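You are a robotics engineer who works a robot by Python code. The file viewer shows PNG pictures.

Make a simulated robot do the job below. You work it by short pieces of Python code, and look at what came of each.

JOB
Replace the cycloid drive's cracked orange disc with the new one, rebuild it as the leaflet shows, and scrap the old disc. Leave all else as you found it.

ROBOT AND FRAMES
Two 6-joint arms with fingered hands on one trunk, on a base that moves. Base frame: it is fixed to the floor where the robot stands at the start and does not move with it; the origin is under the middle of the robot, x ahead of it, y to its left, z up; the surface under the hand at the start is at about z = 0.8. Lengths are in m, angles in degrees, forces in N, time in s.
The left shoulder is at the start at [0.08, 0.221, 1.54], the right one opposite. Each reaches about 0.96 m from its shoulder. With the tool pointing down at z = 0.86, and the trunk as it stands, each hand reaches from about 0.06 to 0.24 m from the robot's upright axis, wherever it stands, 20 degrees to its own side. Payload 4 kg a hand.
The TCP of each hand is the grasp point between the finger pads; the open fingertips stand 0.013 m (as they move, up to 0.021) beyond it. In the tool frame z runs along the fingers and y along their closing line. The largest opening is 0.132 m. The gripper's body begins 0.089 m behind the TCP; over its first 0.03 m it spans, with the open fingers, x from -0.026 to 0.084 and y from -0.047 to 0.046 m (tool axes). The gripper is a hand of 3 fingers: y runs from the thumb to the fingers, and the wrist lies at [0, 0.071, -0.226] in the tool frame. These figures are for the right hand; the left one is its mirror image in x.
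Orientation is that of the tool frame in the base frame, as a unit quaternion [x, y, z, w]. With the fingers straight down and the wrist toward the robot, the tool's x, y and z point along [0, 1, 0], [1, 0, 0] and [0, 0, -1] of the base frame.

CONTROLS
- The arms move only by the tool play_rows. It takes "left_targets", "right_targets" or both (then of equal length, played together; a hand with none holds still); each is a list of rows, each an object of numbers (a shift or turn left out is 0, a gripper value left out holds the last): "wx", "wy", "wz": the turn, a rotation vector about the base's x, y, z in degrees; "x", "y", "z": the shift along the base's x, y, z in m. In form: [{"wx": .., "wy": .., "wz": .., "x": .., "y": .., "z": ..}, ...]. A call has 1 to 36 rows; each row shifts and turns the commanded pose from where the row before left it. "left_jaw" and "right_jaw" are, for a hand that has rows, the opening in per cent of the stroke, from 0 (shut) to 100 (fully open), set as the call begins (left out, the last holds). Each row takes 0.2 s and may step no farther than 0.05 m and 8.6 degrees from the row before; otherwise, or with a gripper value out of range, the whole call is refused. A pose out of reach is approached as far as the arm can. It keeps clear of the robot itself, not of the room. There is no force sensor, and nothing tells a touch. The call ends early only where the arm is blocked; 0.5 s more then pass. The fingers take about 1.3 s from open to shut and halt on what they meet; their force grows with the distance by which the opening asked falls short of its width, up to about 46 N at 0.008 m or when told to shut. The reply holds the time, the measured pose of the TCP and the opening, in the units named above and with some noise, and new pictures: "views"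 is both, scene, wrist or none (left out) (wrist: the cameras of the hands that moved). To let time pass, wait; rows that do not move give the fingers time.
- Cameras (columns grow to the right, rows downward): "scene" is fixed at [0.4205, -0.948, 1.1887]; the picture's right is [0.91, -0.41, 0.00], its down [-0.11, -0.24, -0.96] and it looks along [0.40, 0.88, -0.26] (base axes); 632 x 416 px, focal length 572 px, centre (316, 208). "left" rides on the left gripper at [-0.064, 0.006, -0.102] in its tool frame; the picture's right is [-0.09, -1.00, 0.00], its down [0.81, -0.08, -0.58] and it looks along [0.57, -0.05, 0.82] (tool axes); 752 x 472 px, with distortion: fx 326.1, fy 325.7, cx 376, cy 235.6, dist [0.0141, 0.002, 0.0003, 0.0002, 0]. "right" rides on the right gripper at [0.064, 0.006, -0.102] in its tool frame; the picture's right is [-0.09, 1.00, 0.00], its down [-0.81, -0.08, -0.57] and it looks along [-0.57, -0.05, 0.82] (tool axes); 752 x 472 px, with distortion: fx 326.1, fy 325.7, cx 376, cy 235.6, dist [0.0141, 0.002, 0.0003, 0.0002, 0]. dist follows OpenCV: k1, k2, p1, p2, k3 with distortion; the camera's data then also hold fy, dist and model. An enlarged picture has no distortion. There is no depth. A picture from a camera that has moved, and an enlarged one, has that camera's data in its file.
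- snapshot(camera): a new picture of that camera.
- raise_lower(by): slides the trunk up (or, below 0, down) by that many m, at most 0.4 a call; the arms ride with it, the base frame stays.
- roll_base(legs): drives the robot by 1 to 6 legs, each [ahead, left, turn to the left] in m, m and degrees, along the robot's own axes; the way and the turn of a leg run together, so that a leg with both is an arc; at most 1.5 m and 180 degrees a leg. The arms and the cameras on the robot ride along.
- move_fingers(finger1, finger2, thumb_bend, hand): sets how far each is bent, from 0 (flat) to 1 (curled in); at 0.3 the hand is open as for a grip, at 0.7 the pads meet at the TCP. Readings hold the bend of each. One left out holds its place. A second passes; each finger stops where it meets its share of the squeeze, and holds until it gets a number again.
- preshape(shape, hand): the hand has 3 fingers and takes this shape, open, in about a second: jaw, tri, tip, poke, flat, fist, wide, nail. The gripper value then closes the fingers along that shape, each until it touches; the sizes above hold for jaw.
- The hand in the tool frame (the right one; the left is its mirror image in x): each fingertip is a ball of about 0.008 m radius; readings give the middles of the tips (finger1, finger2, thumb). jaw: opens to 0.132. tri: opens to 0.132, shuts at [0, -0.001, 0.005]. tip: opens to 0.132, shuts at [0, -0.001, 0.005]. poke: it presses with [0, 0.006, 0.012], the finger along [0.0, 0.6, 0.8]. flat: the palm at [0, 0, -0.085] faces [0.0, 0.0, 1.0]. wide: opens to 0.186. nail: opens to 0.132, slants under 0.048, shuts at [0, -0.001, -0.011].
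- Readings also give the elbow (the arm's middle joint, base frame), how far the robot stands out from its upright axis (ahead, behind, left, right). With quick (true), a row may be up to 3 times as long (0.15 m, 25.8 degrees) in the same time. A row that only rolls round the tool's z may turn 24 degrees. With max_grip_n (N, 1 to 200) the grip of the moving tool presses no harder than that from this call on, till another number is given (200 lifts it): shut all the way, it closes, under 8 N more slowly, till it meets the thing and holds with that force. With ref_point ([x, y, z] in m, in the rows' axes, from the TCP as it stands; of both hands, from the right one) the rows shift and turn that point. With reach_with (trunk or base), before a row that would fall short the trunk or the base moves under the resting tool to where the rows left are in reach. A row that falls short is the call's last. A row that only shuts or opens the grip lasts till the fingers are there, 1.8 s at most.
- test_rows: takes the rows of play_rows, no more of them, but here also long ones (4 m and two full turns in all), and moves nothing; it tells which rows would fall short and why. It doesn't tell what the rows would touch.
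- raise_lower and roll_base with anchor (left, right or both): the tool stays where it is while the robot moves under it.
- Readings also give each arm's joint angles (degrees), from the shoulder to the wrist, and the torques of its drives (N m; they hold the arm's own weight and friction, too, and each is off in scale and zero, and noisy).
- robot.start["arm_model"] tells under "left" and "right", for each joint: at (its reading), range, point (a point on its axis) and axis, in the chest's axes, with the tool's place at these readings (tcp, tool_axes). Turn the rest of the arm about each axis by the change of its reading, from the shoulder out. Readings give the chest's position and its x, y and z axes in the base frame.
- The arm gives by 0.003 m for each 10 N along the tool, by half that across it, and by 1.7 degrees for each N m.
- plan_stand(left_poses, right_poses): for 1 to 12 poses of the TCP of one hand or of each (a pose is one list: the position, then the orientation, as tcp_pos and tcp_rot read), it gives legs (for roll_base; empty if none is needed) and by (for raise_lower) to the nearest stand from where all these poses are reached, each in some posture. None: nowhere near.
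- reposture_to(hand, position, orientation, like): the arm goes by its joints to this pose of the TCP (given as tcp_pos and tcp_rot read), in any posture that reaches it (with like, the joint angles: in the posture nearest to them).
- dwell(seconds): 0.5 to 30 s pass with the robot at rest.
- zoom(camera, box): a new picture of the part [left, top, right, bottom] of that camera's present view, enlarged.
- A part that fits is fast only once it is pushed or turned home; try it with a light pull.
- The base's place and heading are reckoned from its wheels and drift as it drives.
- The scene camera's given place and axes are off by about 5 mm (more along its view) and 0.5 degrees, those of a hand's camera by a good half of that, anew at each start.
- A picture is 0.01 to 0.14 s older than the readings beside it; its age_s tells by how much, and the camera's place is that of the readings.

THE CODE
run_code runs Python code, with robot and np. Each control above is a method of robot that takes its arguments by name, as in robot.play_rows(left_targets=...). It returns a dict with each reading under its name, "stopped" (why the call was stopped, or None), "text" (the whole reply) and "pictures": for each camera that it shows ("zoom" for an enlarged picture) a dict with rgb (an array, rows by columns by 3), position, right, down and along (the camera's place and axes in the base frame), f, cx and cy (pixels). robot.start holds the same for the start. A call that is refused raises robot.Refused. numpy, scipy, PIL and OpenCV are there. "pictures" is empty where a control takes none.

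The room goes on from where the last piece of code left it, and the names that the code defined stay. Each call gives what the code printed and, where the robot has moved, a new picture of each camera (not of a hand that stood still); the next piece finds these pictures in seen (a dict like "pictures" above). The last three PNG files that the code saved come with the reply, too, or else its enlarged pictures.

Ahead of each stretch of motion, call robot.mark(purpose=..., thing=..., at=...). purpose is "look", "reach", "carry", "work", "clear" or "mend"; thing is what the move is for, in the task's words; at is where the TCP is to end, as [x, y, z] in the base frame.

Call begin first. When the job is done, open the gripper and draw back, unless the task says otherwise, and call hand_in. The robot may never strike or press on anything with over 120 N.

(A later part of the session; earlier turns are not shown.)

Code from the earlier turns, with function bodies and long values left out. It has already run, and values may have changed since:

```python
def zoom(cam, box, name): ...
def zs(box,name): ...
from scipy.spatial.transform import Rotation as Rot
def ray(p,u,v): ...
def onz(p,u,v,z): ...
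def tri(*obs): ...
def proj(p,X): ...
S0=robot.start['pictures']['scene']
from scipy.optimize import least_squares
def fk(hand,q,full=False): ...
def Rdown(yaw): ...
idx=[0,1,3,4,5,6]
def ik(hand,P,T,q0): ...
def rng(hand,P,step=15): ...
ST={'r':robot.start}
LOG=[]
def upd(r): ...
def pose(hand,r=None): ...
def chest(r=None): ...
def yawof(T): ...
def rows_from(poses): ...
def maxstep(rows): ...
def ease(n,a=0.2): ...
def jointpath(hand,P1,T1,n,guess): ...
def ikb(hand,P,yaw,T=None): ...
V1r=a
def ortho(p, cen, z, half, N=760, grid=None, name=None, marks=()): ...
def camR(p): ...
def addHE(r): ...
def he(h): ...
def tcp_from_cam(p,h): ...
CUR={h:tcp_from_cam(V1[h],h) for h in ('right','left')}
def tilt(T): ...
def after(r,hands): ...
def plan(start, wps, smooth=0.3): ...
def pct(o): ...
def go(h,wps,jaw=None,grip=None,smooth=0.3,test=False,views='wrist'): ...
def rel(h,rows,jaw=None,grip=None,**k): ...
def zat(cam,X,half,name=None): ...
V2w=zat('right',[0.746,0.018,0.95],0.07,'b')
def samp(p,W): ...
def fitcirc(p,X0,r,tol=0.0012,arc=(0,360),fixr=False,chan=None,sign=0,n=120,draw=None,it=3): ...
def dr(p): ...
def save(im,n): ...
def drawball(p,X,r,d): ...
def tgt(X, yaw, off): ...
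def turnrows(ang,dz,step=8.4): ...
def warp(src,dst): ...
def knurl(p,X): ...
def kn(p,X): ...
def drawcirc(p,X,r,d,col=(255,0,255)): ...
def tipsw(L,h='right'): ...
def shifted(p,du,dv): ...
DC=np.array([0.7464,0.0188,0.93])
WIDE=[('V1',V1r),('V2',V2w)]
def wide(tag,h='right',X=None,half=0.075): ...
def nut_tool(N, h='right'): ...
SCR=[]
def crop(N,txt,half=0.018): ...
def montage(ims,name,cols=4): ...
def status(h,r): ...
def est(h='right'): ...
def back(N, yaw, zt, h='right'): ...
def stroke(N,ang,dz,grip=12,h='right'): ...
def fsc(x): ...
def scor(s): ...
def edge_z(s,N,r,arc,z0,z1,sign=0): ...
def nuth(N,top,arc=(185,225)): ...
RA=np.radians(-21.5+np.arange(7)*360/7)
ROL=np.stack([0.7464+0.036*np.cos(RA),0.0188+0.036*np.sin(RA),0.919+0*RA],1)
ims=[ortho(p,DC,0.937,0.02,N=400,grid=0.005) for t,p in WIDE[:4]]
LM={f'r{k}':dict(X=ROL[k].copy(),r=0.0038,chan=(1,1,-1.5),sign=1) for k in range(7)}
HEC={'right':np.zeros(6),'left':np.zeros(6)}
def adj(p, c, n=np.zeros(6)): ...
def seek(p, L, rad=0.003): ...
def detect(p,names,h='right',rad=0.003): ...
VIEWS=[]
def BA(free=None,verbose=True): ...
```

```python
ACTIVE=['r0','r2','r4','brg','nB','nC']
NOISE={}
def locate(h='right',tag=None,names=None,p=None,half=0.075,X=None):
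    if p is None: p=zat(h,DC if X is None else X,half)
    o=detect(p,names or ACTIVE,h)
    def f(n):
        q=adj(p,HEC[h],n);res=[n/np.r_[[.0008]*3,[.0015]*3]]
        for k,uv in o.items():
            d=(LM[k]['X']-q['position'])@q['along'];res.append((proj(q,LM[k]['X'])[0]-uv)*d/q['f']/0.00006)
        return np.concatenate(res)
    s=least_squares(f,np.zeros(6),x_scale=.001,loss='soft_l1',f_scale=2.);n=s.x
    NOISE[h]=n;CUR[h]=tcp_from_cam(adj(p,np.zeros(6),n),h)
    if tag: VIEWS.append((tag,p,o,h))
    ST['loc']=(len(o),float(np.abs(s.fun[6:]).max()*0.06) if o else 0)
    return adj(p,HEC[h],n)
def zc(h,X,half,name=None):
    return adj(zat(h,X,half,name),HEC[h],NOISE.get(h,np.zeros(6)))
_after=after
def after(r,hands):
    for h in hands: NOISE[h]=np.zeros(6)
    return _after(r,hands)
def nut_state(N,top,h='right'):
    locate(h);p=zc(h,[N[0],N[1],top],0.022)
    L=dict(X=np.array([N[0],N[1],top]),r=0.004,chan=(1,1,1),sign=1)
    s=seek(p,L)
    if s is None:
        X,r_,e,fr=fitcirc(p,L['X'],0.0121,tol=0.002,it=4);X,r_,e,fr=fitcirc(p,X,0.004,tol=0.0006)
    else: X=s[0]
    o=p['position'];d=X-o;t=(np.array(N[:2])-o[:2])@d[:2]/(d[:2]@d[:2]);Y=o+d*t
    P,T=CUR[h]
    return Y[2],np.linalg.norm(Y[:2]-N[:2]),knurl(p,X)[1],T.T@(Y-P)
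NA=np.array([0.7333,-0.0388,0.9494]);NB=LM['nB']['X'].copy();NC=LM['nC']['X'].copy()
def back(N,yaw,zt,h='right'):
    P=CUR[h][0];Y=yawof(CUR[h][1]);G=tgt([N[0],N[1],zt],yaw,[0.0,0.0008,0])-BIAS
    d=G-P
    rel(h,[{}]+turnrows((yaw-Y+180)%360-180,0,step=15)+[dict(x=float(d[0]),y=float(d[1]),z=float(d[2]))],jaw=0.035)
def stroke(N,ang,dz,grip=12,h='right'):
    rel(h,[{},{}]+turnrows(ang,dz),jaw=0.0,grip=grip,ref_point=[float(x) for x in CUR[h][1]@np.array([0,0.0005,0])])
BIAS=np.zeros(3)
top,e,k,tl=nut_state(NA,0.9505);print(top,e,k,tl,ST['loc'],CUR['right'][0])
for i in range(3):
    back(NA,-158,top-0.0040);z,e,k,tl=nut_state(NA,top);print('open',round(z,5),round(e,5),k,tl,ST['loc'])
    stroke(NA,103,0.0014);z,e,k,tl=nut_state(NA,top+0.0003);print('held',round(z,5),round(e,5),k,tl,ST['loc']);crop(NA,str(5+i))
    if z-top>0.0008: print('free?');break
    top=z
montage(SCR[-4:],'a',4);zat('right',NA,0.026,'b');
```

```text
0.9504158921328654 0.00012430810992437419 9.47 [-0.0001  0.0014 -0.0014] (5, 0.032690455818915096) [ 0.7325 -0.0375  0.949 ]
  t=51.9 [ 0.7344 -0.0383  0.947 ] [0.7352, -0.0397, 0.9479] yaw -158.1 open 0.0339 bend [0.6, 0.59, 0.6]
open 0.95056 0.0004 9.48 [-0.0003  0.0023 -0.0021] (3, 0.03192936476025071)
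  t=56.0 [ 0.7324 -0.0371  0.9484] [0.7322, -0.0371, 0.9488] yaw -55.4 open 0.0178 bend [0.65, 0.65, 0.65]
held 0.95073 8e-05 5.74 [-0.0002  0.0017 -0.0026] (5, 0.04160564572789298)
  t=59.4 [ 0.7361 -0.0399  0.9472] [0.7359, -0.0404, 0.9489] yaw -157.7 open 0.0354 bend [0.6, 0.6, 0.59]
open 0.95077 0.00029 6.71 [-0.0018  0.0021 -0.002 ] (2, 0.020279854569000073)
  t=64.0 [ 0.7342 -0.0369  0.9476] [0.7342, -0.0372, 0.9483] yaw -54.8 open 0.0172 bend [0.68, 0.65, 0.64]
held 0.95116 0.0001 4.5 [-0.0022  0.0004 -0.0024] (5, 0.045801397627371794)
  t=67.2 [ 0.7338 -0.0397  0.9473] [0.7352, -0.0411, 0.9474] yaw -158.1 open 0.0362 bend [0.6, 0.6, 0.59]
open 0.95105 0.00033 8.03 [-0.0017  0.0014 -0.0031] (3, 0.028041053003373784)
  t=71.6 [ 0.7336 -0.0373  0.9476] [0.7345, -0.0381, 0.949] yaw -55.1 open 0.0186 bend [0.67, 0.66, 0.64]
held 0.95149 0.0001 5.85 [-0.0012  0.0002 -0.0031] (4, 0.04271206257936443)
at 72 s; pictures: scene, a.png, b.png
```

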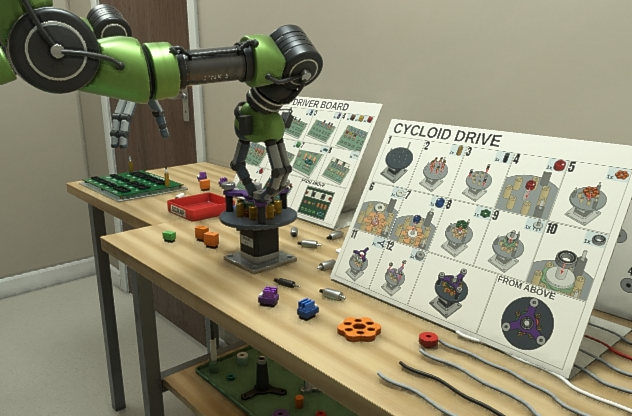

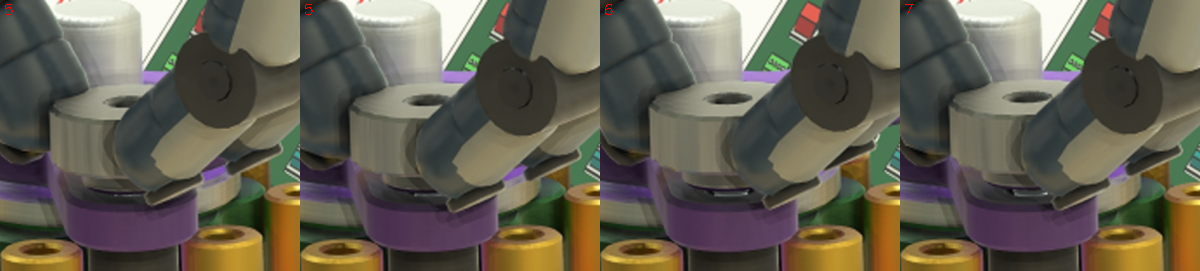

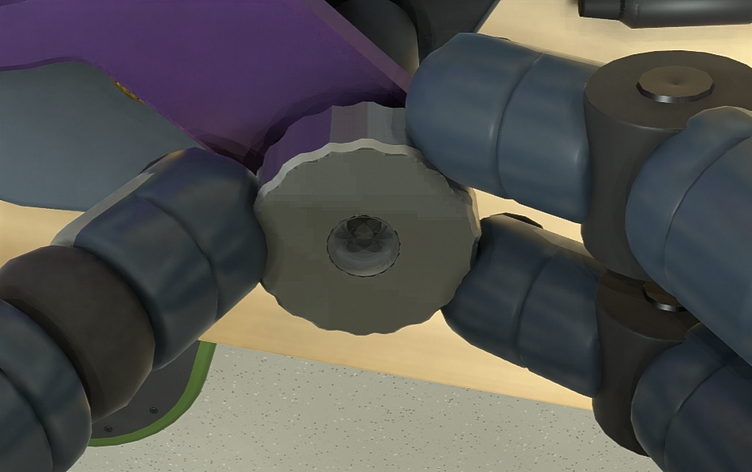

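```python
BIAS=np.array([0.0015,-0.0008,0.0008])
def unscrew(N,top,n,y0=-158,ang=103):
    for i in range(n):
        back(N,y0,top-0.0040);z,e,k,tl=nut_state(N,top);print('open',round(z,5),round(e,5),k,tl,ST['loc'])
        stroke(N,ang,0.0016);z,e,k,tl=nut_state(N,top+0.0003);print('held',round(z,5),round(e,5),k,tl,ST['loc']);crop(N,str(len(SCR)))
        if z-top>0.00075: print('free?');return z,True
        top=z
    return top,False
top,free=unscrew(NA,top,4)
montage(SCR[-4:],'a',4);zat('right',NA,0.026,'b');
```

```text
t=74.9 [ 0.7308 -0.041   0.9476] [0.7328, -0.0417, 0.9485] yaw -158.3 open 0.0355 bend [0.6, 0.6, 0.59]
open 0.95145 0.00038 6.02 [-0.0018 -0.0017 -0.0031] (3, 0.03236856944335362)
  t=79.4 [ 0.7325 -0.0395  0.9487] [0.7343, -0.0413, 0.9489] yaw -55.3 open 0.0187 bend [0.67, 0.67, 0.62]
held 0.95161 8e-05 0.75 [ 0.0006 -0.0012 -0.0034] (5, 0.03695036414600142)
  t=82.8 [ 0.7288 -0.0393  0.949 ] [0.7304, -0.04, 0.9472] yaw -158.1 open 0.0357 bend [0.59, 0.59, 0.59]
open 0.9517 0.00037 0.25 [ 0.0013 -0.0028 -0.004 ] (3, 0.03250563077868108)
  t=87.8 [ 0.7305 -0.0399  0.9482] [0.7296, -0.0398, 0.948] yaw -55.0 open 0.0146 bend [0.67, 0.7, 0.64]
held 0.95197 0.0001 1.27 [ 0.0029  0.0005 -0.004 ] (2, 0.005542635635737946)
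  t=91.0 [ 0.7314 -0.0354  0.9464] [0.7321, -0.0365, 0.9475] yaw -158.2 open 0.0366 bend [0.59, 0.6, 0.59]
open 0.95181 0.00034 14.12 [ 0.0031 -0.0003 -0.0041] (3, 0.02635582451535113)
  t=95.7 [ 0.7289 -0.0393  0.9473] [0.7298, -0.0398, 0.9482] yaw -55.1 open 0.0183 bend [0.64, 0.68, 0.64]
held 0.95206 0.00019 9.14 [ 0.0033  0.0017 -0.004 ] (3, 0.03476148534662963)
  t=99.0 [ 0.7334 -0.0329  0.9473] [0.7337, -0.0341, 0.9489] yaw -158.1 open 0.0351 bend [0.59, 0.59, 0.6]
open 0.95231 0.00033 17.15 [ 0.0051  0.0024 -0.0044] (4, 0.1198765170742318)
  t=103.3 [ 0.726  -0.0389  0.9471] [0.7283, -0.0397, 0.9481] yaw -55.4 open 0.015 bend [0.62, 0.7, 0.65]
held 0.95257 0.0001 4.84 [ 0.0058  0.0034 -0.0046] (3, 0.049899229941316944)
at 103 s; pictures: scene, right, a.png, b.png
```

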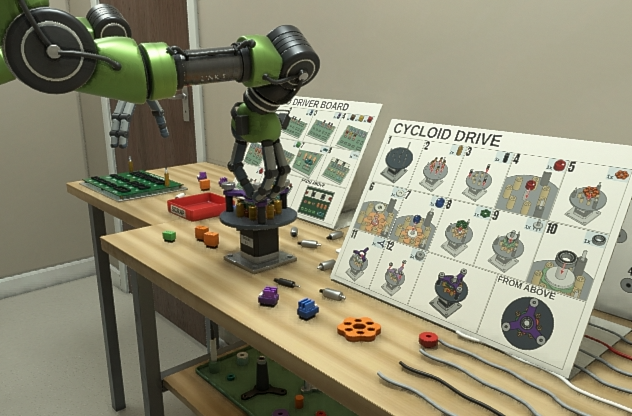

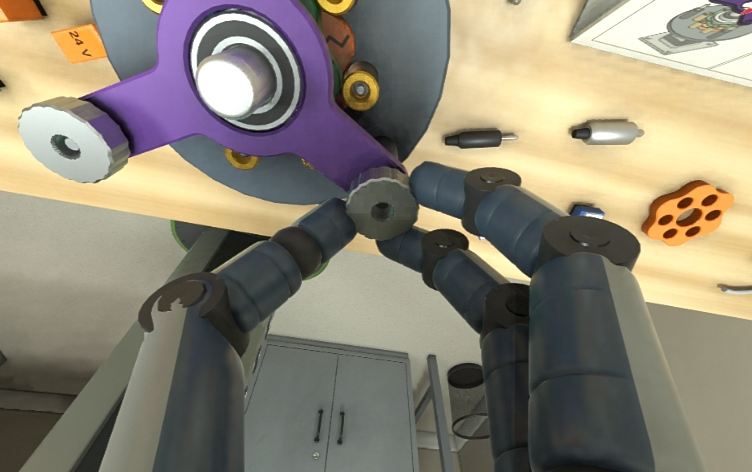

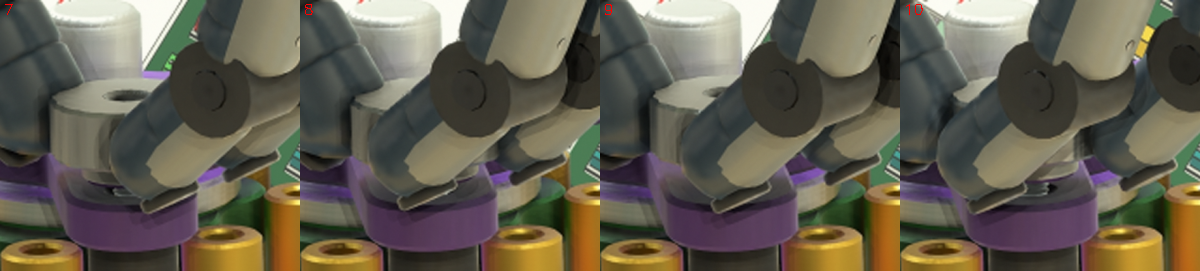

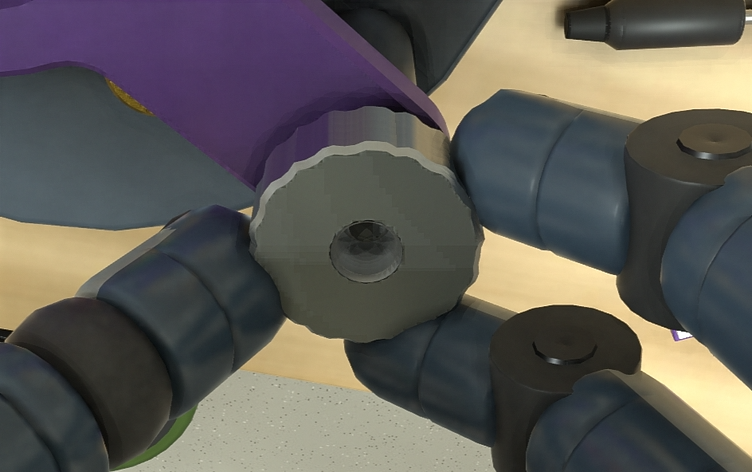

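```python
for L in LOG[-8:]: print(L['clock'],L['right_joint torques'],L['right_joint angles'],L['chest position'],L['chest axes'][2])
def jac(h,q):
    P,T=fk(h,q);J=[]
    for i in idx:
        q2=np.array(q,float);q2[i]+=0.01;P2,T2=fk(h,q2)
        J.append(np.r_[(P2-P),Rot.from_matrix(T2@T.T).as_rotvec()]/np.radians(0.01))
    return np.array(J).T
def dforce(La,Lb,h='right'):
    # force that the hand puts on the room at La, against the free reading Lb
    J=jac(h,La[h+'_joint angles']);dt=(np.array(La[h+'_joint torques'])-np.array(Lb[h+'_joint torques']))[idx]
    F=np.linalg.lstsq(J[:3].T,dt,rcond=None)[0];return chest(La)[1]@F
ref=[L for L in LOG if abs(L['clock']-17.3)<.1][0]
for L in LOG[-7::2]: print(dforce(L,ref))
```

```text
74.9 [-0.46, 12.17, -0.57, 5.93, -0.21, 0.58, -0.06] [0.1, -1.2, 0.0, 99.4, 7.7, -58.8, 168.2] [0.1773, 0.0577, 1.5391] [0.0017, 0.0003, 1.0]
79.4 [-1.04, 14.13, -0.72, 4.44, 0.37, -3.01, 0.74] [6.5, 14.1, 0.0, 80.8, 37.5, -111.8, 69.2] [0.1794, 0.0578, 1.54] [0.0034, 0.0002, 1.0]
82.8 [0.46, 11.77, -0.36, 5.71, -0.18, 0.34, 0.06] [-0.4, -1.5, 0.0, 99.6, 7.4, -58.6, 168.4] [0.1776, 0.0577, 1.5393] [0.0017, 0.0003, 1.0]
87.8 [-4.46, 18.22, -0.63, 5.23, 1.39, -0.87, -0.32] [6.2, 14.0, 0.0, 80.8, 37.2, -112.0, 69.3] [0.1778, 0.0562, 1.5387] [0.0024, -0.0006, 1.0]
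91.0 [-0.56, 13.11, -0.7, 5.73, -0.2, 0.57, 0.06] [-0.8, -1.2, 0.0, 99.2, 6.8, -58.5, 169.0] [0.1789, 0.0572, 1.5387] [0.0018, 0.0003, 1.0]
95.7 [-5.58, 22.75, -0.51, 5.85, 1.98, 0.77, -1.17] [6.1, 14.2, 0.0, 80.5, 37.3, -112.1, 69.7] [0.1793, 0.0554, 1.5398] [0.0019, -0.0012, 1.0]
99.0 [-0.49, 13.76, -0.29, 5.69, -0.2, 0.57, 0.05] [-1.0, -0.8, 0.0, 98.9, 7.0, -58.6, 169.2] [0.1796, 0.0584, 1.54] [0.0019, 0.0003, 1.0]
103.3 [-3.48, 32.59, -0.59, 8.29, 1.61, 4.59, -2.52] [6.0, 14.3, 0.0, 80.1, 37.3, -112.2, 70.3] [0.1753, 0.0563, 1.5397] [0.0, -0.001, 1.0]
[-11.8042  -0.4606   5.9464]
[-3.1845  8.806   2.1114]
[ 5.2762 13.3451 -0.4593]
[24.5087 13.517  -4.8091]
at 103 s; pictures: none, as the robot has not moved
```

```python
CMD={'right':np.array([0.7336,-0.0332,0.9523-0.0044+0.0016]),'left':CUR['left'][0].copy()}
CMDT={'right':Rdown(-55.1),'left':CUR['left'][1].copy()}
def track(h,rows,ref=None):
    P,T=CMD[h].copy(),CMDT[h].copy();c=np.zeros(3) if ref is None else np.array(ref,float)
    for r_ in rows:
        R=Rot.from_rotvec([r_.get('wx',0),r_.get('wy',0),r_.get('wz',0)],degrees=True).as_matrix()
        Q=P+c+np.array([r_.get('x',0),r_.get('y',0),r_.get('z',0)]);c=R@c;P=Q-c;T=R@T
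    CMD[h],CMDT[h]=P,T
def rel(h,rows,jaw=None,grip=None,**k):
    rows=[{a:float(b) for a,b in r_.items()} for r_ in rows]
    kw={h+'_targets':rows,'views':'wrist'};kw.update(k)
    if jaw is not None: kw[h+'_jaw']=pct(jaw)
    if grip is not None: kw['max_grip_n']=grip
    r=robot.play_rows(**kw);track(h,rows,k.get('ref_point'))
    after(r,[h])
    if r['stopped']: raise RuntimeError('stopped: '+str(r['stopped']))
    return r
def go(h,wps,jaw=None,grip=None,smooth=0.3,test=False,pre=0):
    rows=[{}]*pre+rows_from(plan((CMD[h],CMDT[h]),wps,smooth))
    if test:
        t=robot.test_rows(**{h+'_targets':rows[:36]})['text'];print(len(rows),t.split('\n')[0]);return t
    assert len(rows)<=36,len(rows)
    return rel(h,rows,jaw,grip)
def sync(h='right',k=1.0):
    # the hand is free: believe the measured pose
    CMD[h]=CMD[h]+k*(CUR[h][0]-CMD[h])
    CMDT[h]=Rot.from_rotvec(k*0.6*Rot.from_matrix(CUR[h][1]@CMDT[h].T).as_rotvec()).as_matrix()@CMDT[h]
def back(N,yaw,zt,h='right'):
    Y=yawof(CMDT[h]);G=tgt([N[0],N[1],zt],yaw,[0.0,0.0008,0]);d=G-CMD[h]
    rel(h,[{},dict(x=d[0],y=d[1],z=d[2])]+turnrows((yaw-Y+180)%360-180,0,step=15),jaw=0.035)
def unscrew(N,top,n,y0=-158,ang=103,h='right'):
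    for i in range(n):
        back(N,y0,top-0.0040);z,e,k,tl=nut_state(N,top);print('open',round(z,5),round(e,5),k,tl,ST['loc'])
        if e>0.0015 or np.abs(tl[:2]).max()>0.003: print('off centre');sync();return top,False
        sync(k=0.7)
        stroke(N,ang,0.0016);z,e,k,tl=nut_state(N,top+0.0003);print('held',round(z,5),round(e,5),k,tl,ST['loc'],np.round(dforce(LOG[-1],ref)));crop(N,str(len(SCR)))
        if z-top>0.00075: print('free?');return z,True
        top=z
    return top,False
top,free=unscrew(NA,top,4)
montage(SCR[-4:],'a',4);zat('right',NA,0.026,'b');
```

```text
t=106.9 [ 0.7332 -0.0398  0.9494] [0.7334, -0.0396, 0.9515] yaw -157.8 open 0.036 bend [0.59, 0.59, 0.59]
open 0.95238 0.00043 0.85 [-0.0005  0.0006 -0.0026] (3, 0.032246901766739576)
  t=111.2 [ 0.732  -0.0381  0.9496] [0.7328, -0.0392, 0.9499] yaw -55.1 open 0.019 bend [0.66, 0.66, 0.64]
held 0.95296 7e-05 0.92 [ 0.0004  0.0011 -0.0033] (5, 0.06051640469986076) [-1. -4.  2.]
  t=114.6 [ 0.7327 -0.0385  0.948 ] [0.7335, -0.038, 0.9492] yaw -157.9 open 0.035 bend [0.59, 0.6, 0.59]
open 0.95265 0.00037 1.04 [ 0.0001  0.0006 -0.0034] (3, 0.019815820467636122)
  t=119.2 [ 0.7318 -0.0377  0.95  ] [0.7315, -0.0391, 0.9487] yaw -55.3 open 0.0198 bend [0.66, 0.66, 0.63]
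held 0.95326 0.00015 18.68 [ 0.0007  0.0004 -0.0043] (5, 0.023923709239893308) [-1. -2.  3.]
  t=122.6 [ 0.7339 -0.039   0.9482] [0.7334, -0.0394, 0.9484] yaw -158.2 open 0.034 bend [0.59, 0.6, 0.59]
open 0.95299 0.00036 17.98 [-0.      0.001  -0.0041] (3, 0.03303991123299541)
  t=127.3 [ 0.7302 -0.0364  0.9484] [0.7327, -0.0381, 0.9489] yaw -55.0 open 0.018 bend [0.66, 0.66, 0.64]
held 0.95352 0.00011 0.61 [ 0.      0.0008 -0.0046] (5, 0.0439947048454425) [ 3. -3.  4.]
  t=130.9 [ 0.7333 -0.0384  0.9486] [0.7345, -0.0385, 0.9488] yaw -158.1 open 0.0344 bend [0.59, 0.59, 0.59]
open 0.95337 0.00031 0.76 [-0.0003  0.0008 -0.0044] (3, 0.017751071404769322)
  t=135.4 [ 0.7316 -0.0375  0.9496] [0.7323, -0.0394, 0.9496] yaw -55.0 open 0.0162 bend [0.66, 0.65, 0.64]
held 0.95442 0.00044 2.59 [ 0.      0.0012 -0.0049] (5, 0.09143292200419477) [ 3. -3.  0.]
free?
at 135 s; pictures: scene, right, a.png, b.png
```

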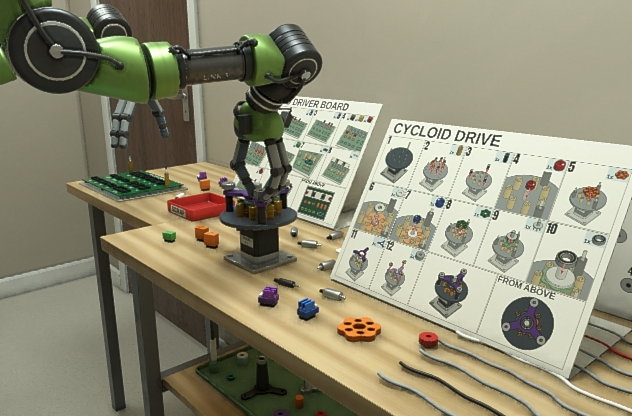

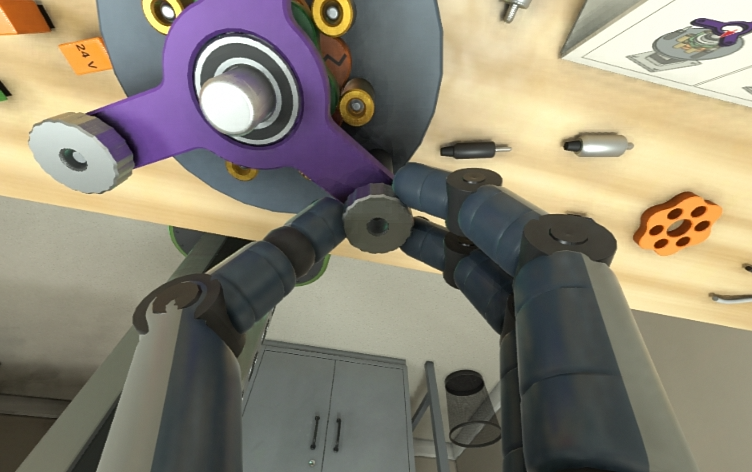

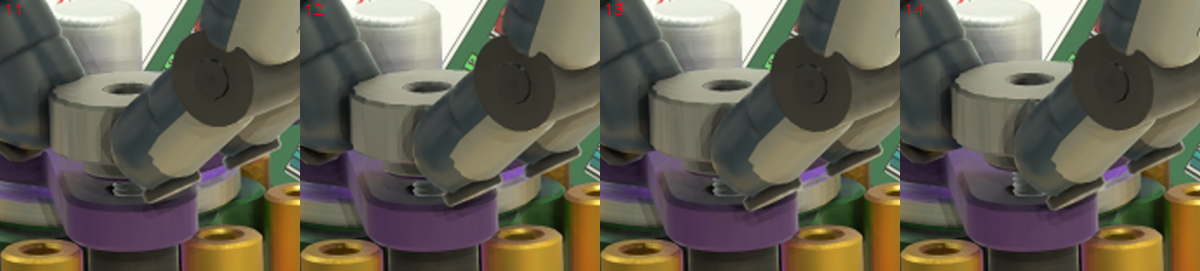

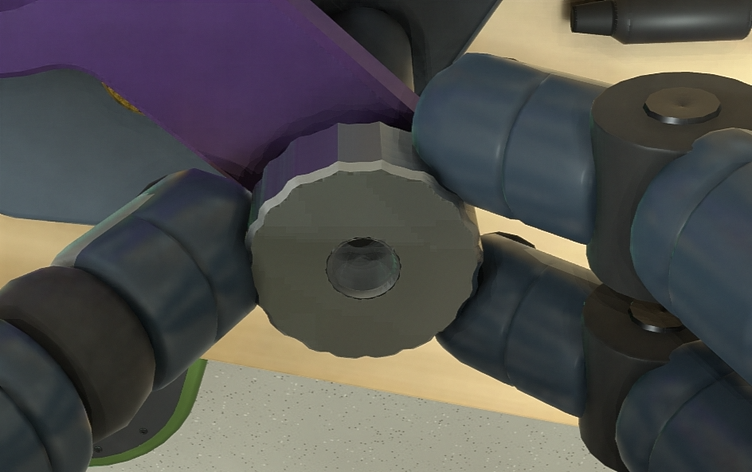

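```python
robot.mark(purpose='carry',thing='near thumb nut',at=[0.68,-0.25,0.81])
P=CMD['right'].copy()
go('right',[(P+[0,0,0.010],None,0.015),(P+[0,0,0.022],None,0.04)])
locate(tag='Aup');print(CUR['right'][0],CMD['right'])
zat('scene',NA+[0,0,0.008],0.025,'a')
pr=adj(robot.snapshot(camera='right')['pictures']['right'],HEC['right'],NOISE['right'])
ortho(pr,(0.70,-0.15),0.80,0.25,grid=0.05,name='b')
P,T=CUR['right'];zc('right',P,0.026,'c');
```

```text
t=137.2 [ 0.7326 -0.0393  0.9705] [0.7325, -0.0403, 0.9721] yaw -55.0 open 0.0167 bend [0.65, 0.65, 0.64]
[ 0.7329 -0.0393  0.9715] [ 0.7332 -0.0385  0.9727]
at 137 s; pictures: scene, right, a.png, b.png, c.png
```

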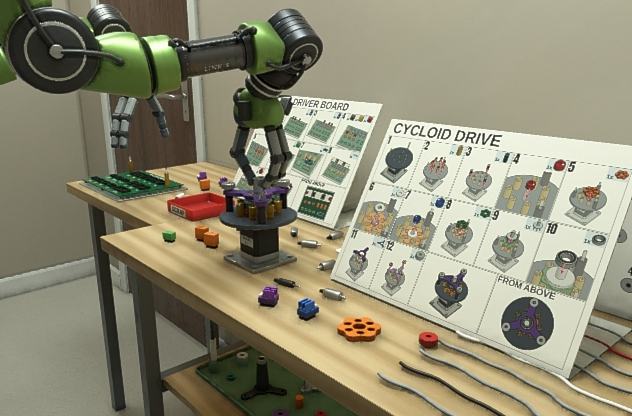

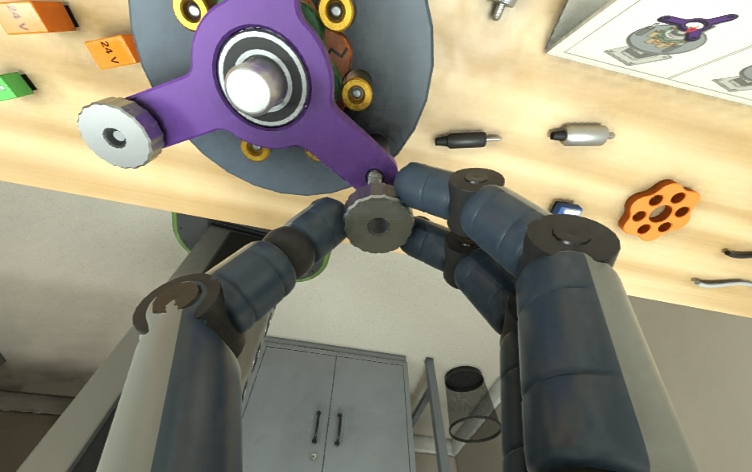

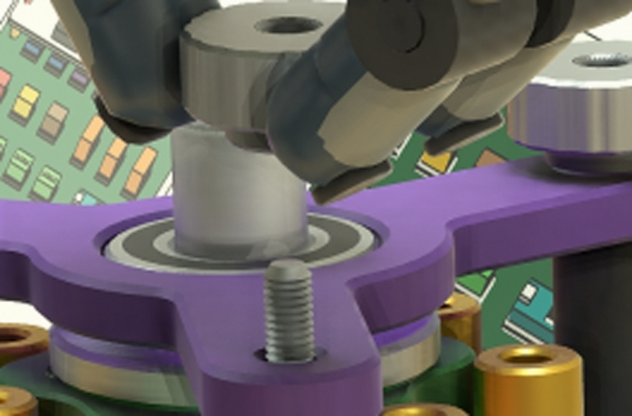

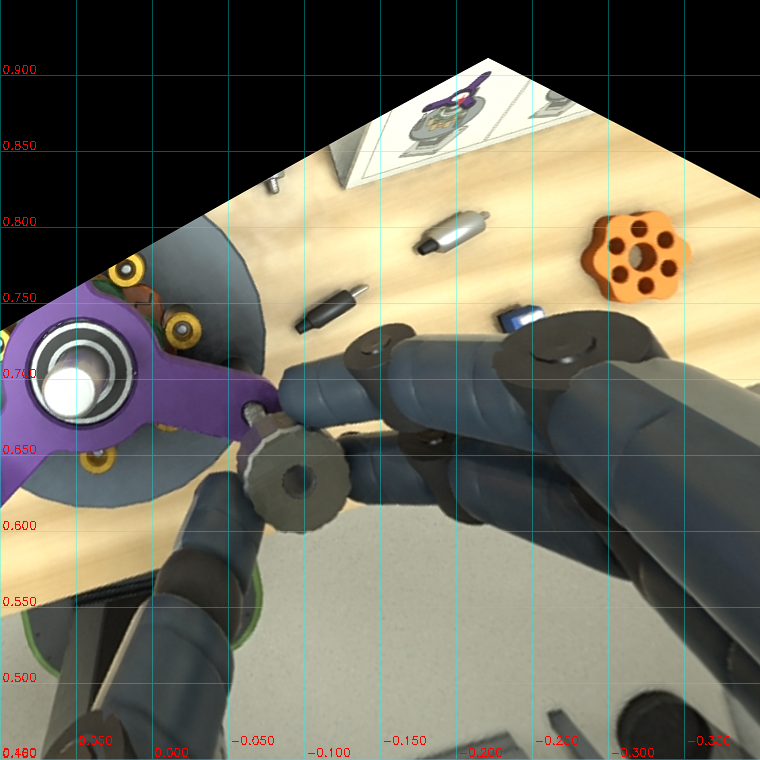

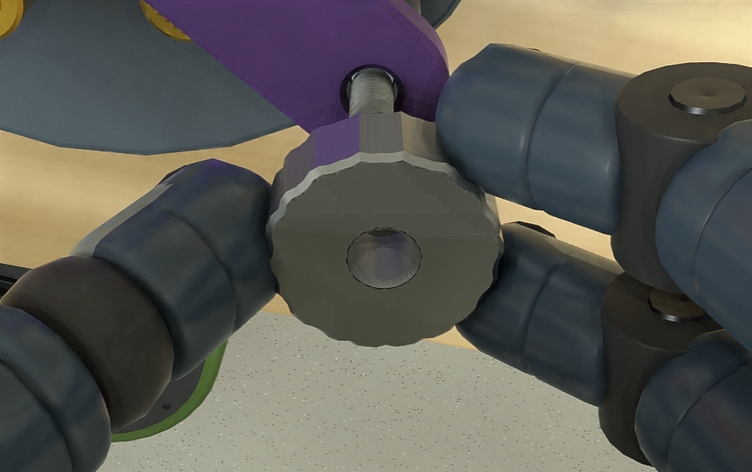

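```python
sync(k=0.7)
NV=np.array([0.954,0.300,0]);TV=np.array([-0.300,0.954,0])
def nt(n,t,z): return n*NV+t*TV+np.array([0,0,z])
PK={'A':nt(0.587,-0.49,0.80),'B':nt(0.587,-0.43,0.80),'C':nt(0.60,-0.305,0.80)}
w=[(CMD['right']+[-0.005,-0.04,0.003],-62,0.15),(PK['A']+[0,0.01,0.10],-82,0.2),(PK['A']+[0,0,0.04],-82,0.12)]
go('right',w+[(PK['A']+[0,0,0.008],-82,0.1)],test=True)
robot.mark(purpose='carry',thing='near thumb nut',at=list(PK['A']+[0,0,0.01]))
pA0=zc('right',[0.78,-0.31,0.81],0.06)
go('right',w)
pA1=zc('right',[0.78,-0.31,0.81],0.06,'a')
pr1=adj(robot.snapshot(camera='right')['pictures']['right'],HEC['right'])
ortho(pr1,(0.72,-0.29),0.80,0.11,grid=0.02,name='b');zat('scene',PK['A']+[0,0,0.02],0.05,'c');
```

```text
13 every row is in reach
  t=139.8 [ 0.7089 -0.2913  0.8394] [0.7083, -0.2919, 0.8395] yaw -82.0 open 0.0161 bend [0.66, 0.65, 0.64]
at 140 s; pictures: scene, right, a.png, b.png, c.png
```

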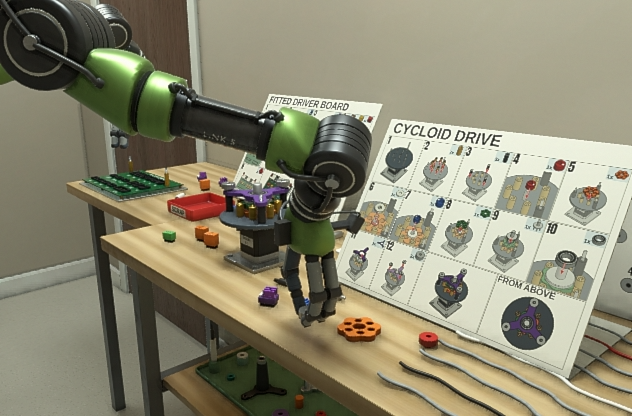

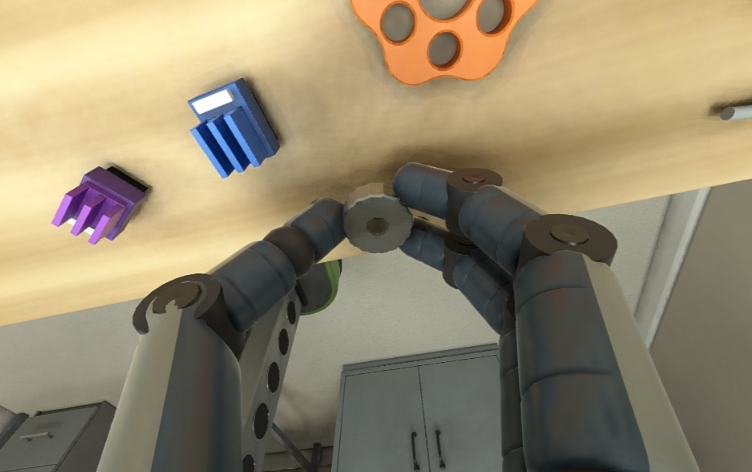

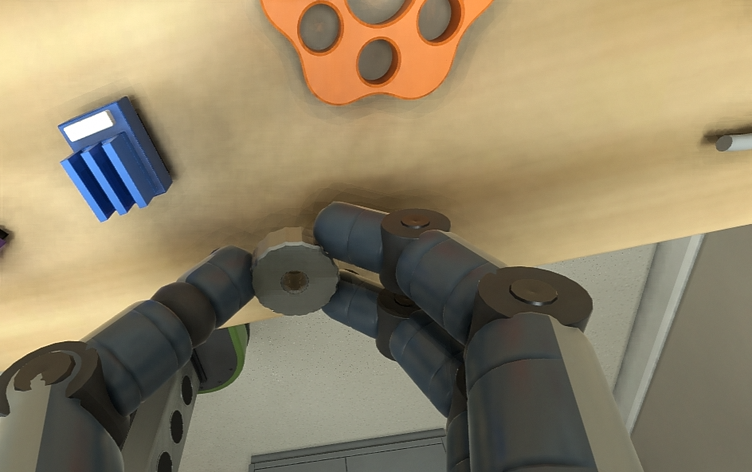

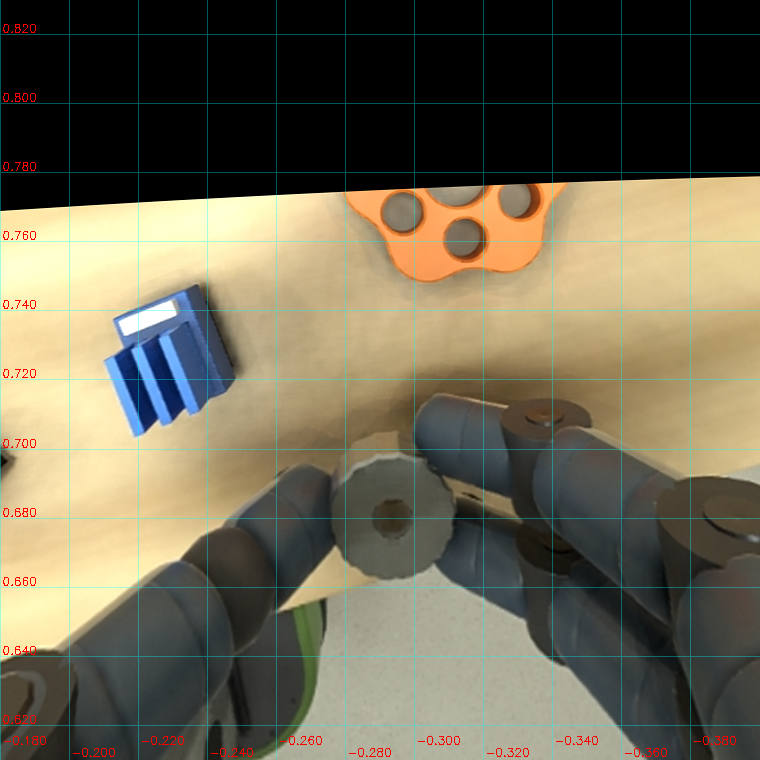

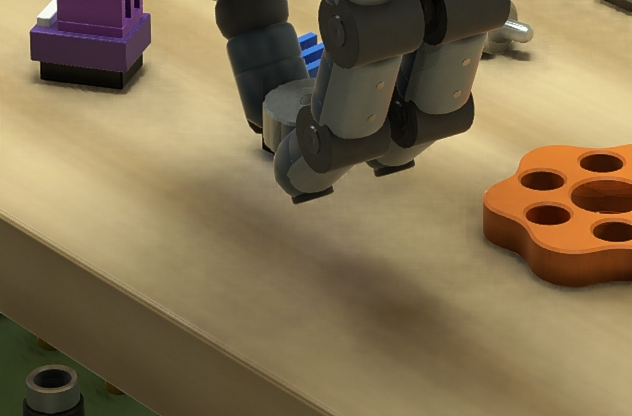

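```python
for uv in ((320,27),(378,61),(440,18)):
    X=onz(pA1,*uv,0.8085)
    L=dict(X=X,r=0.0058,chan=(1,0,-1),sign=1)
    X1,r1,e1,f1=fitcirc(pA1,X,0.0062,tol=0.0008,chan=(1,1,0),sign=1)
    X0,r0,e0,f0=fitcirc(pA0,X1,r1,tol=0.002,chan=(1,1,0),sign=1,it=4)
    print(X1,r1,f1,X0,r0,f0,tri((pA1,*proj(pA1,X1)[0]),(pA0,*proj(pA0,X0)[0])))
o0=ortho(pA0,(0.78,-0.311),0.8085,0.04,N=480,grid=0.01);o1=ortho(pA1,(0.78,-0.311),0.8085,0.04,N=480,grid=0.01);save(np.hstack([o0,o1]),'a')
```

```text
[ 0.7687 -0.2961  0.8085] 0.005953108790914371 0.8018867924528302 [ 0.7694 -0.298   0.8085] 0.006146423807406108 0.4375 (array([ 0.7691, -0.296 ,  0.8103]), [0.0004, 0.0004])
[ 0.7615 -0.3132  0.8085] 0.005890772231350774 0.7166666666666667 [ 0.7628 -0.316   0.8085] 0.005516372186613409 0.9416666666666667 (array([ 0.7624, -0.3126,  0.8115]), [0.0007, 0.0007])
[ 0.7726 -0.3279  0.8085] 0.005878375019016895 0.7831325301204819 [ 0.7738 -0.3305  0.8085] 0.005497111290428792 0.9416666666666667 (array([ 0.7733, -0.3272,  0.8112]), [0.0006, 0.0006])
at 140 s; pictures: a.png
```

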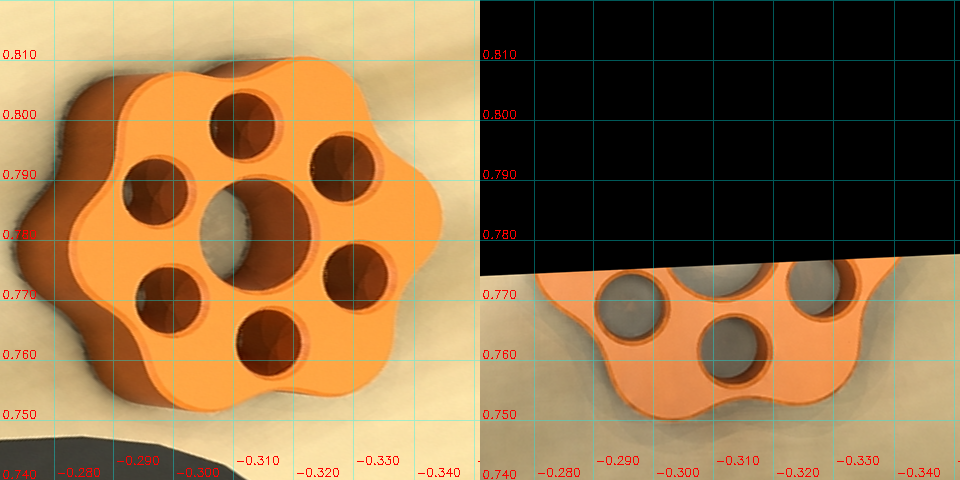

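```python
sync(k=0.8);free_ref=LOG[-1]
G=PK['A'].copy();G[2]=0.8115
go('right',[(G+[0,0,0.006],-82,0.05),(G,-82,0.015)])
print(dforce(LOG[-1],free_ref))
zat('scene',PK['A']+[0,0,0.012],0.022,'a');zc('right',CUR['right'][0],0.026,'b');
```

```text
t=141.4 [ 0.7062 -0.2913  0.8126] [0.7071, -0.2921, 0.815] yaw -82.1 open 0.0164 bend [0.66, 0.66, 0.64]
[ 0.8215  1.9125 -8.4184]
at 141 s; pictures: scene, right, a.png, b.png
```

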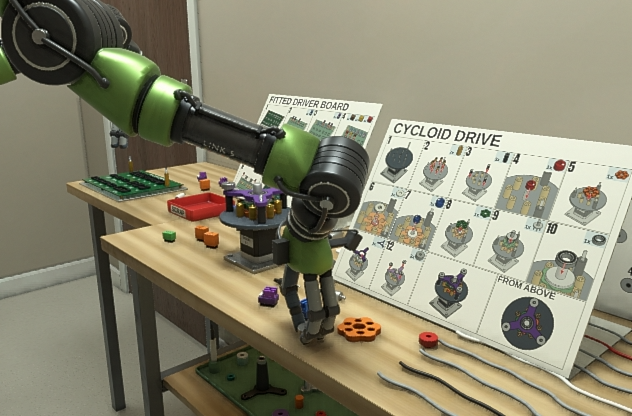

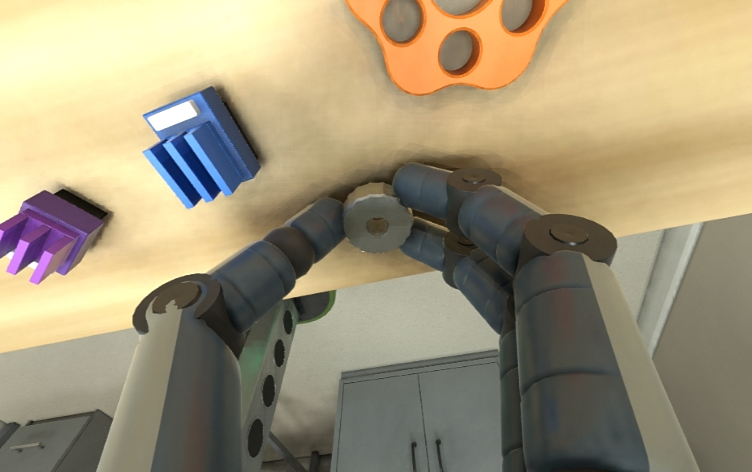

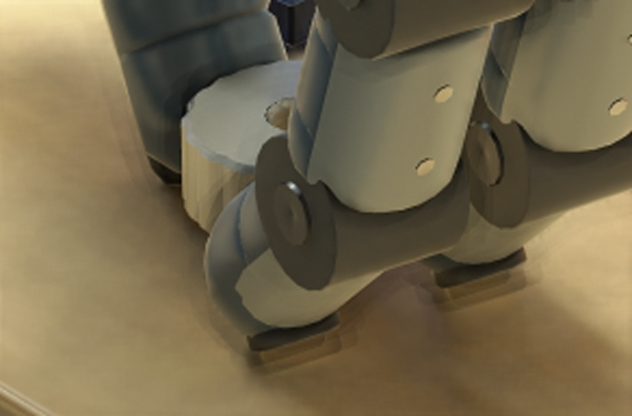

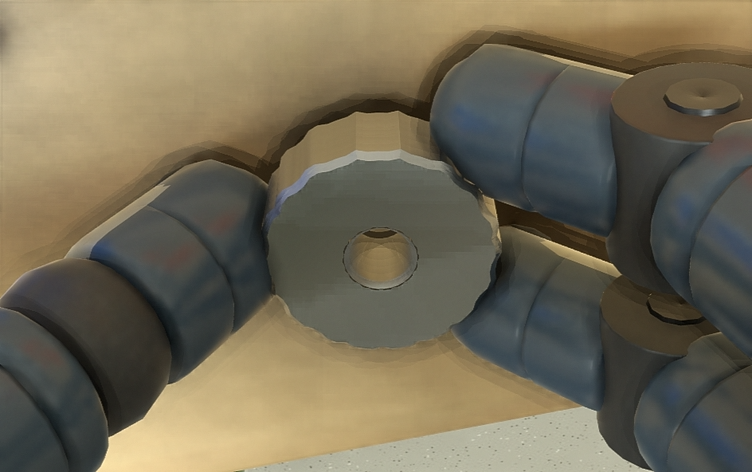

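```python
robot.mark(purpose='clear',thing='near thumb nut',at=list(PK['A']+[0,0,0.04]))
rel('right',[dict(z=0.0008),{}],jaw=0.0235)
P=CMD['right'].copy()
go('right',[(P+[0,0,0.025],None,0.06)],jaw=0.034,pre=1)
zat('scene',PK['A']+[0,0,0.012],0.022,'a');p=zc('right',PK['A']+[0,0,0.014],0.026,'b')
for z in (0.813,0.814,0.815): print(fitcirc(p,onz(p,376,236,z),0.0121,tol=0.004,it=5))
```

```text
t=142.9 [ 0.7066 -0.2916  0.8124] [0.7075, -0.2924, 0.8147] yaw -82.1 open 0.0231 bend [0.63, 0.64, 0.63]
  t=144.5 [ 0.7058 -0.2914  0.838 ] [0.7064, -0.2928, 0.8389] yaw -81.9 open 0.0345 bend [0.6, 0.6, 0.59]
(array([ 0.7061, -0.293 ,  0.813 ]), np.float64(0.012966147149117356), 0.1566413920300394, 0.6728971962616822)
(array([ 0.7085, -0.2926,  0.814 ]), np.float64(0.014081097367757749), 0.20546917194234557, 0.4864864864864865)
(array([ 0.7093, -0.293 ,  0.815 ]), np.float64(0.013640661807099549), 0.1910022617425955, 0.5053763440860215)
at 145 s; pictures: scene, right, a.png, b.png
```

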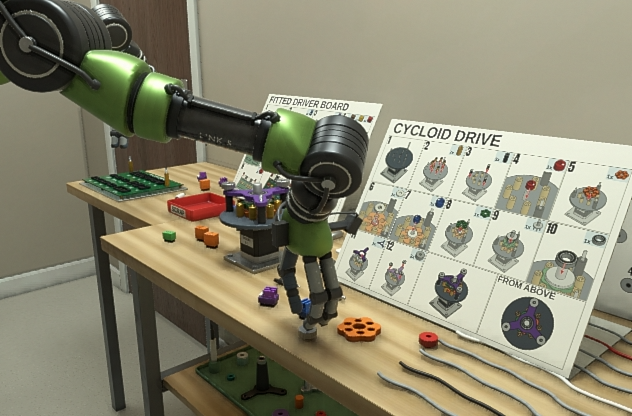

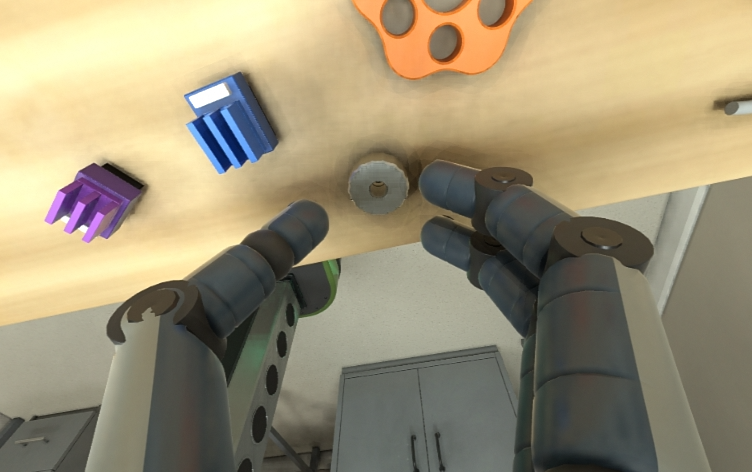

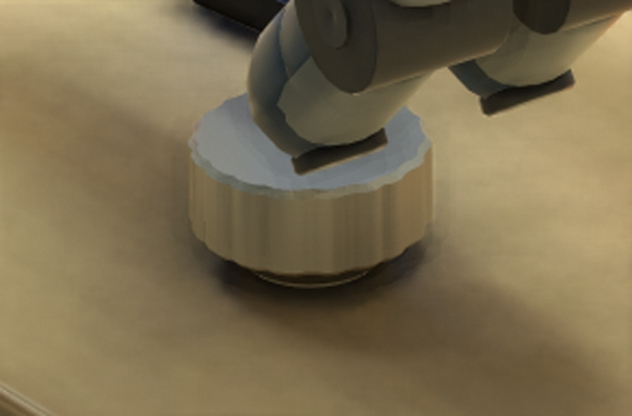

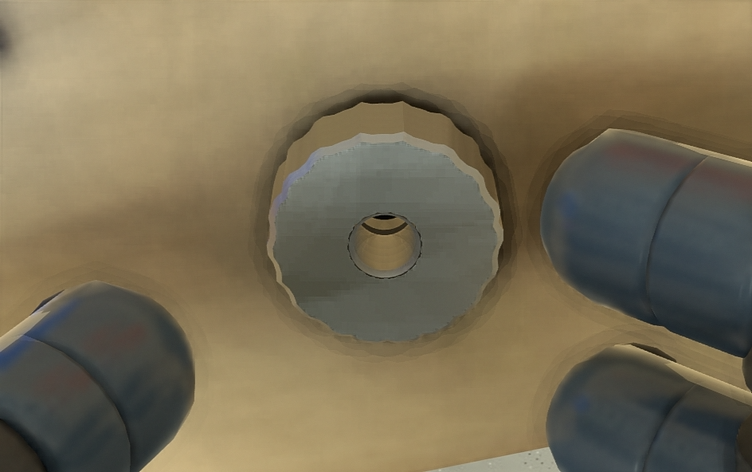

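```python
PK['A']=fitcirc(p,onz(p,385,246,0.814),0.004,tol=0.0006)[0];print(PK['A'])
def yawrange(h,P,lo=-180,hi=-20,step=4):
    c,C=chest();ok=[];q=None
    for y in range(lo,hi+1,step):
        T=C.T@Rdown(y);Pc=C.T@(np.array(P)-c)
        q,e=ikb(h,Pc,yawof(T),T)
        if e<.5 and abs(q[5])<113.5 and abs(q[6])<170.5 and q[3]>20: ok.append(y)
    return (min(ok),max(ok),len(ok)) if ok else None
print('A',yawrange('right',NA),'B',yawrange('right',NB),'C',yawrange('right',NC))
def fr(x):
    return np.concatenate([LM[f'r{k}']['X'][:2]-(x[:2]+x[2]*np.array([np.cos(x[3]+k*2*np.pi/7),np.sin(x[3]+k*2*np.pi/7)])) for k in (0,2,4)])*1000
RG=least_squares(fr,[0.7463,0.0189,0.036,-0.375]).x;print(RG,np.degrees(RG[3]),fr(RG))
for k in (1,3,5,6): LM[f'r{k}']['X']=np.r_[RG[:2]+RG[2]*np.array([np.cos(RG[3]+k*2*np.pi/7),np.sin(RG[3]+k*2*np.pi/7)]),0.9188]
print(onz(scor(S0),392,120,1.05),onz(scor(S0),392,120,1.08))
```

```text
[ 0.7063 -0.2929  0.814 ]
A (-180, -52, 29) B (-180, -20, 37) C (-180, -40, 30)
[ 0.7463  0.0189  0.0361 -0.3754] -21.506163298366133 [-0.0145  0.0074  0.0185  0.0084 -0.004  -0.0158]
[1.0485 0.0544 1.05  ] [ 0.9094 -0.1684  1.08  ]
at 145 s; pictures: none, as the robot has not moved
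```

```python
def sweep(h,P,y0=-130):
    c,C=chest();Pc=C.T@(np.array(P)-c);out={}
    T=C.T@Rdown(y0);q0_,e=ikb(h,Pc,yawof(T),T)
    for sg in (1,-1):
        q=q0_
        for y in range(y0,y0+sg*330,sg*2):
            q,e=ik(h,Pc,C.T@Rdown(y),q)
            if e>.5: break
            out[y]=q
    ys=sorted(out);return ys[0],ys[-1],out
for nm,N in (('B',NB),('C',NC)):
    lo,hi,o=sweep('right',N);print(nm,lo,hi)
    for y in range(lo,hi+1,24): print('   ',y,np.round(o[y]))
    print('   ',hi,np.round(o[hi]))
```

```text
B -154 -4
    -154 [ -7.  13.   0.  81.   6. -55. 171.]
    -130 [ -4.  15.   0.  79.  24. -62. 140.]
    -106 [ -1.  19.   0.  74.  36. -74. 115.]
    -82 [ -0.  24.   0.  66.  40. -88.  93.]
    -58 [  -1.   30.    0.   57.   38. -100.   73.]
    -34 [  -2.   35.    0.   47.   30. -109.   51.]
    -10 [  -5.   41.    0.   38.   18. -115.   28.]
    -4 [  -5.   42.    0.   36.   15. -115.   23.]
C -146 -36
    -146 [-14.   0.   0.  97.   7. -59. 170.]
    -122 [-10.   2.   0.  95.  25. -66. 139.]
    -98 [ -7.   6.   0.  91.  36. -79. 115.]
    -74 [ -6.  10.   0.  86.  40. -94.  95.]
    -50 [  -7.   15.    0.   79.   39. -107.   76.]
    -36 [  -8.   17.    0.   76.   35. -114.   64.]
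at 145 s; pictures: none, as the robot has not moved
```

```python
sync(k=0.5)
ACTIVE=[f'r{k}' for k in range(7)]+['brg','nB','nC']
G=tgt([NB[0],NB[1],0.9492],-150,[0,0.0008,0])
robot.mark(purpose='reach',thing='far thumb nut',at=list(G))
go('right',[([0.712,-0.22,0.95],-95,0.2),([0.745,-0.11,0.995],-122,0.2),(G+[0,0,0.04],-150,0.2),(G+[0,0,0.02],-150,0.08)],jaw=0.036)
locate(tag='Bup');print(ST['loc'],list(VIEWS[-1][2]),CUR['right'][0],CMD['right']);sync()
go('right',[(G,-150,0.04)])
print(nut_state(NB,0.9494),ST['loc'],CUR['right'][0]);zat('scene',NB,0.03,'a');
```

```text
t=148.1 [0.8017 0.0373 0.9702] [0.8017, 0.0367, 0.9706] yaw -150.0 open 0.0362 bend [0.59, 0.59, 0.59]
(3, 0.04442507568861906) ['r0', 'r6', 'nB'] [0.8025 0.0383 0.97  ] [0.8035 0.0366 0.9692]
  t=149.6 [0.8021 0.0351 0.9488] [0.8027, 0.0353, 0.9484] yaw -150.1 open 0.0362 bend [0.59, 0.59, 0.59]
(np.float64(0.9493328906762055), np.float64(2.0155648280191006e-05), 17.54, array([-0.0001, -0.0004, -0.0008])) (2, 0.03499868694552291) [0.8025 0.036  0.9485]
at 150 s; pictures: scene, right, a.png
```

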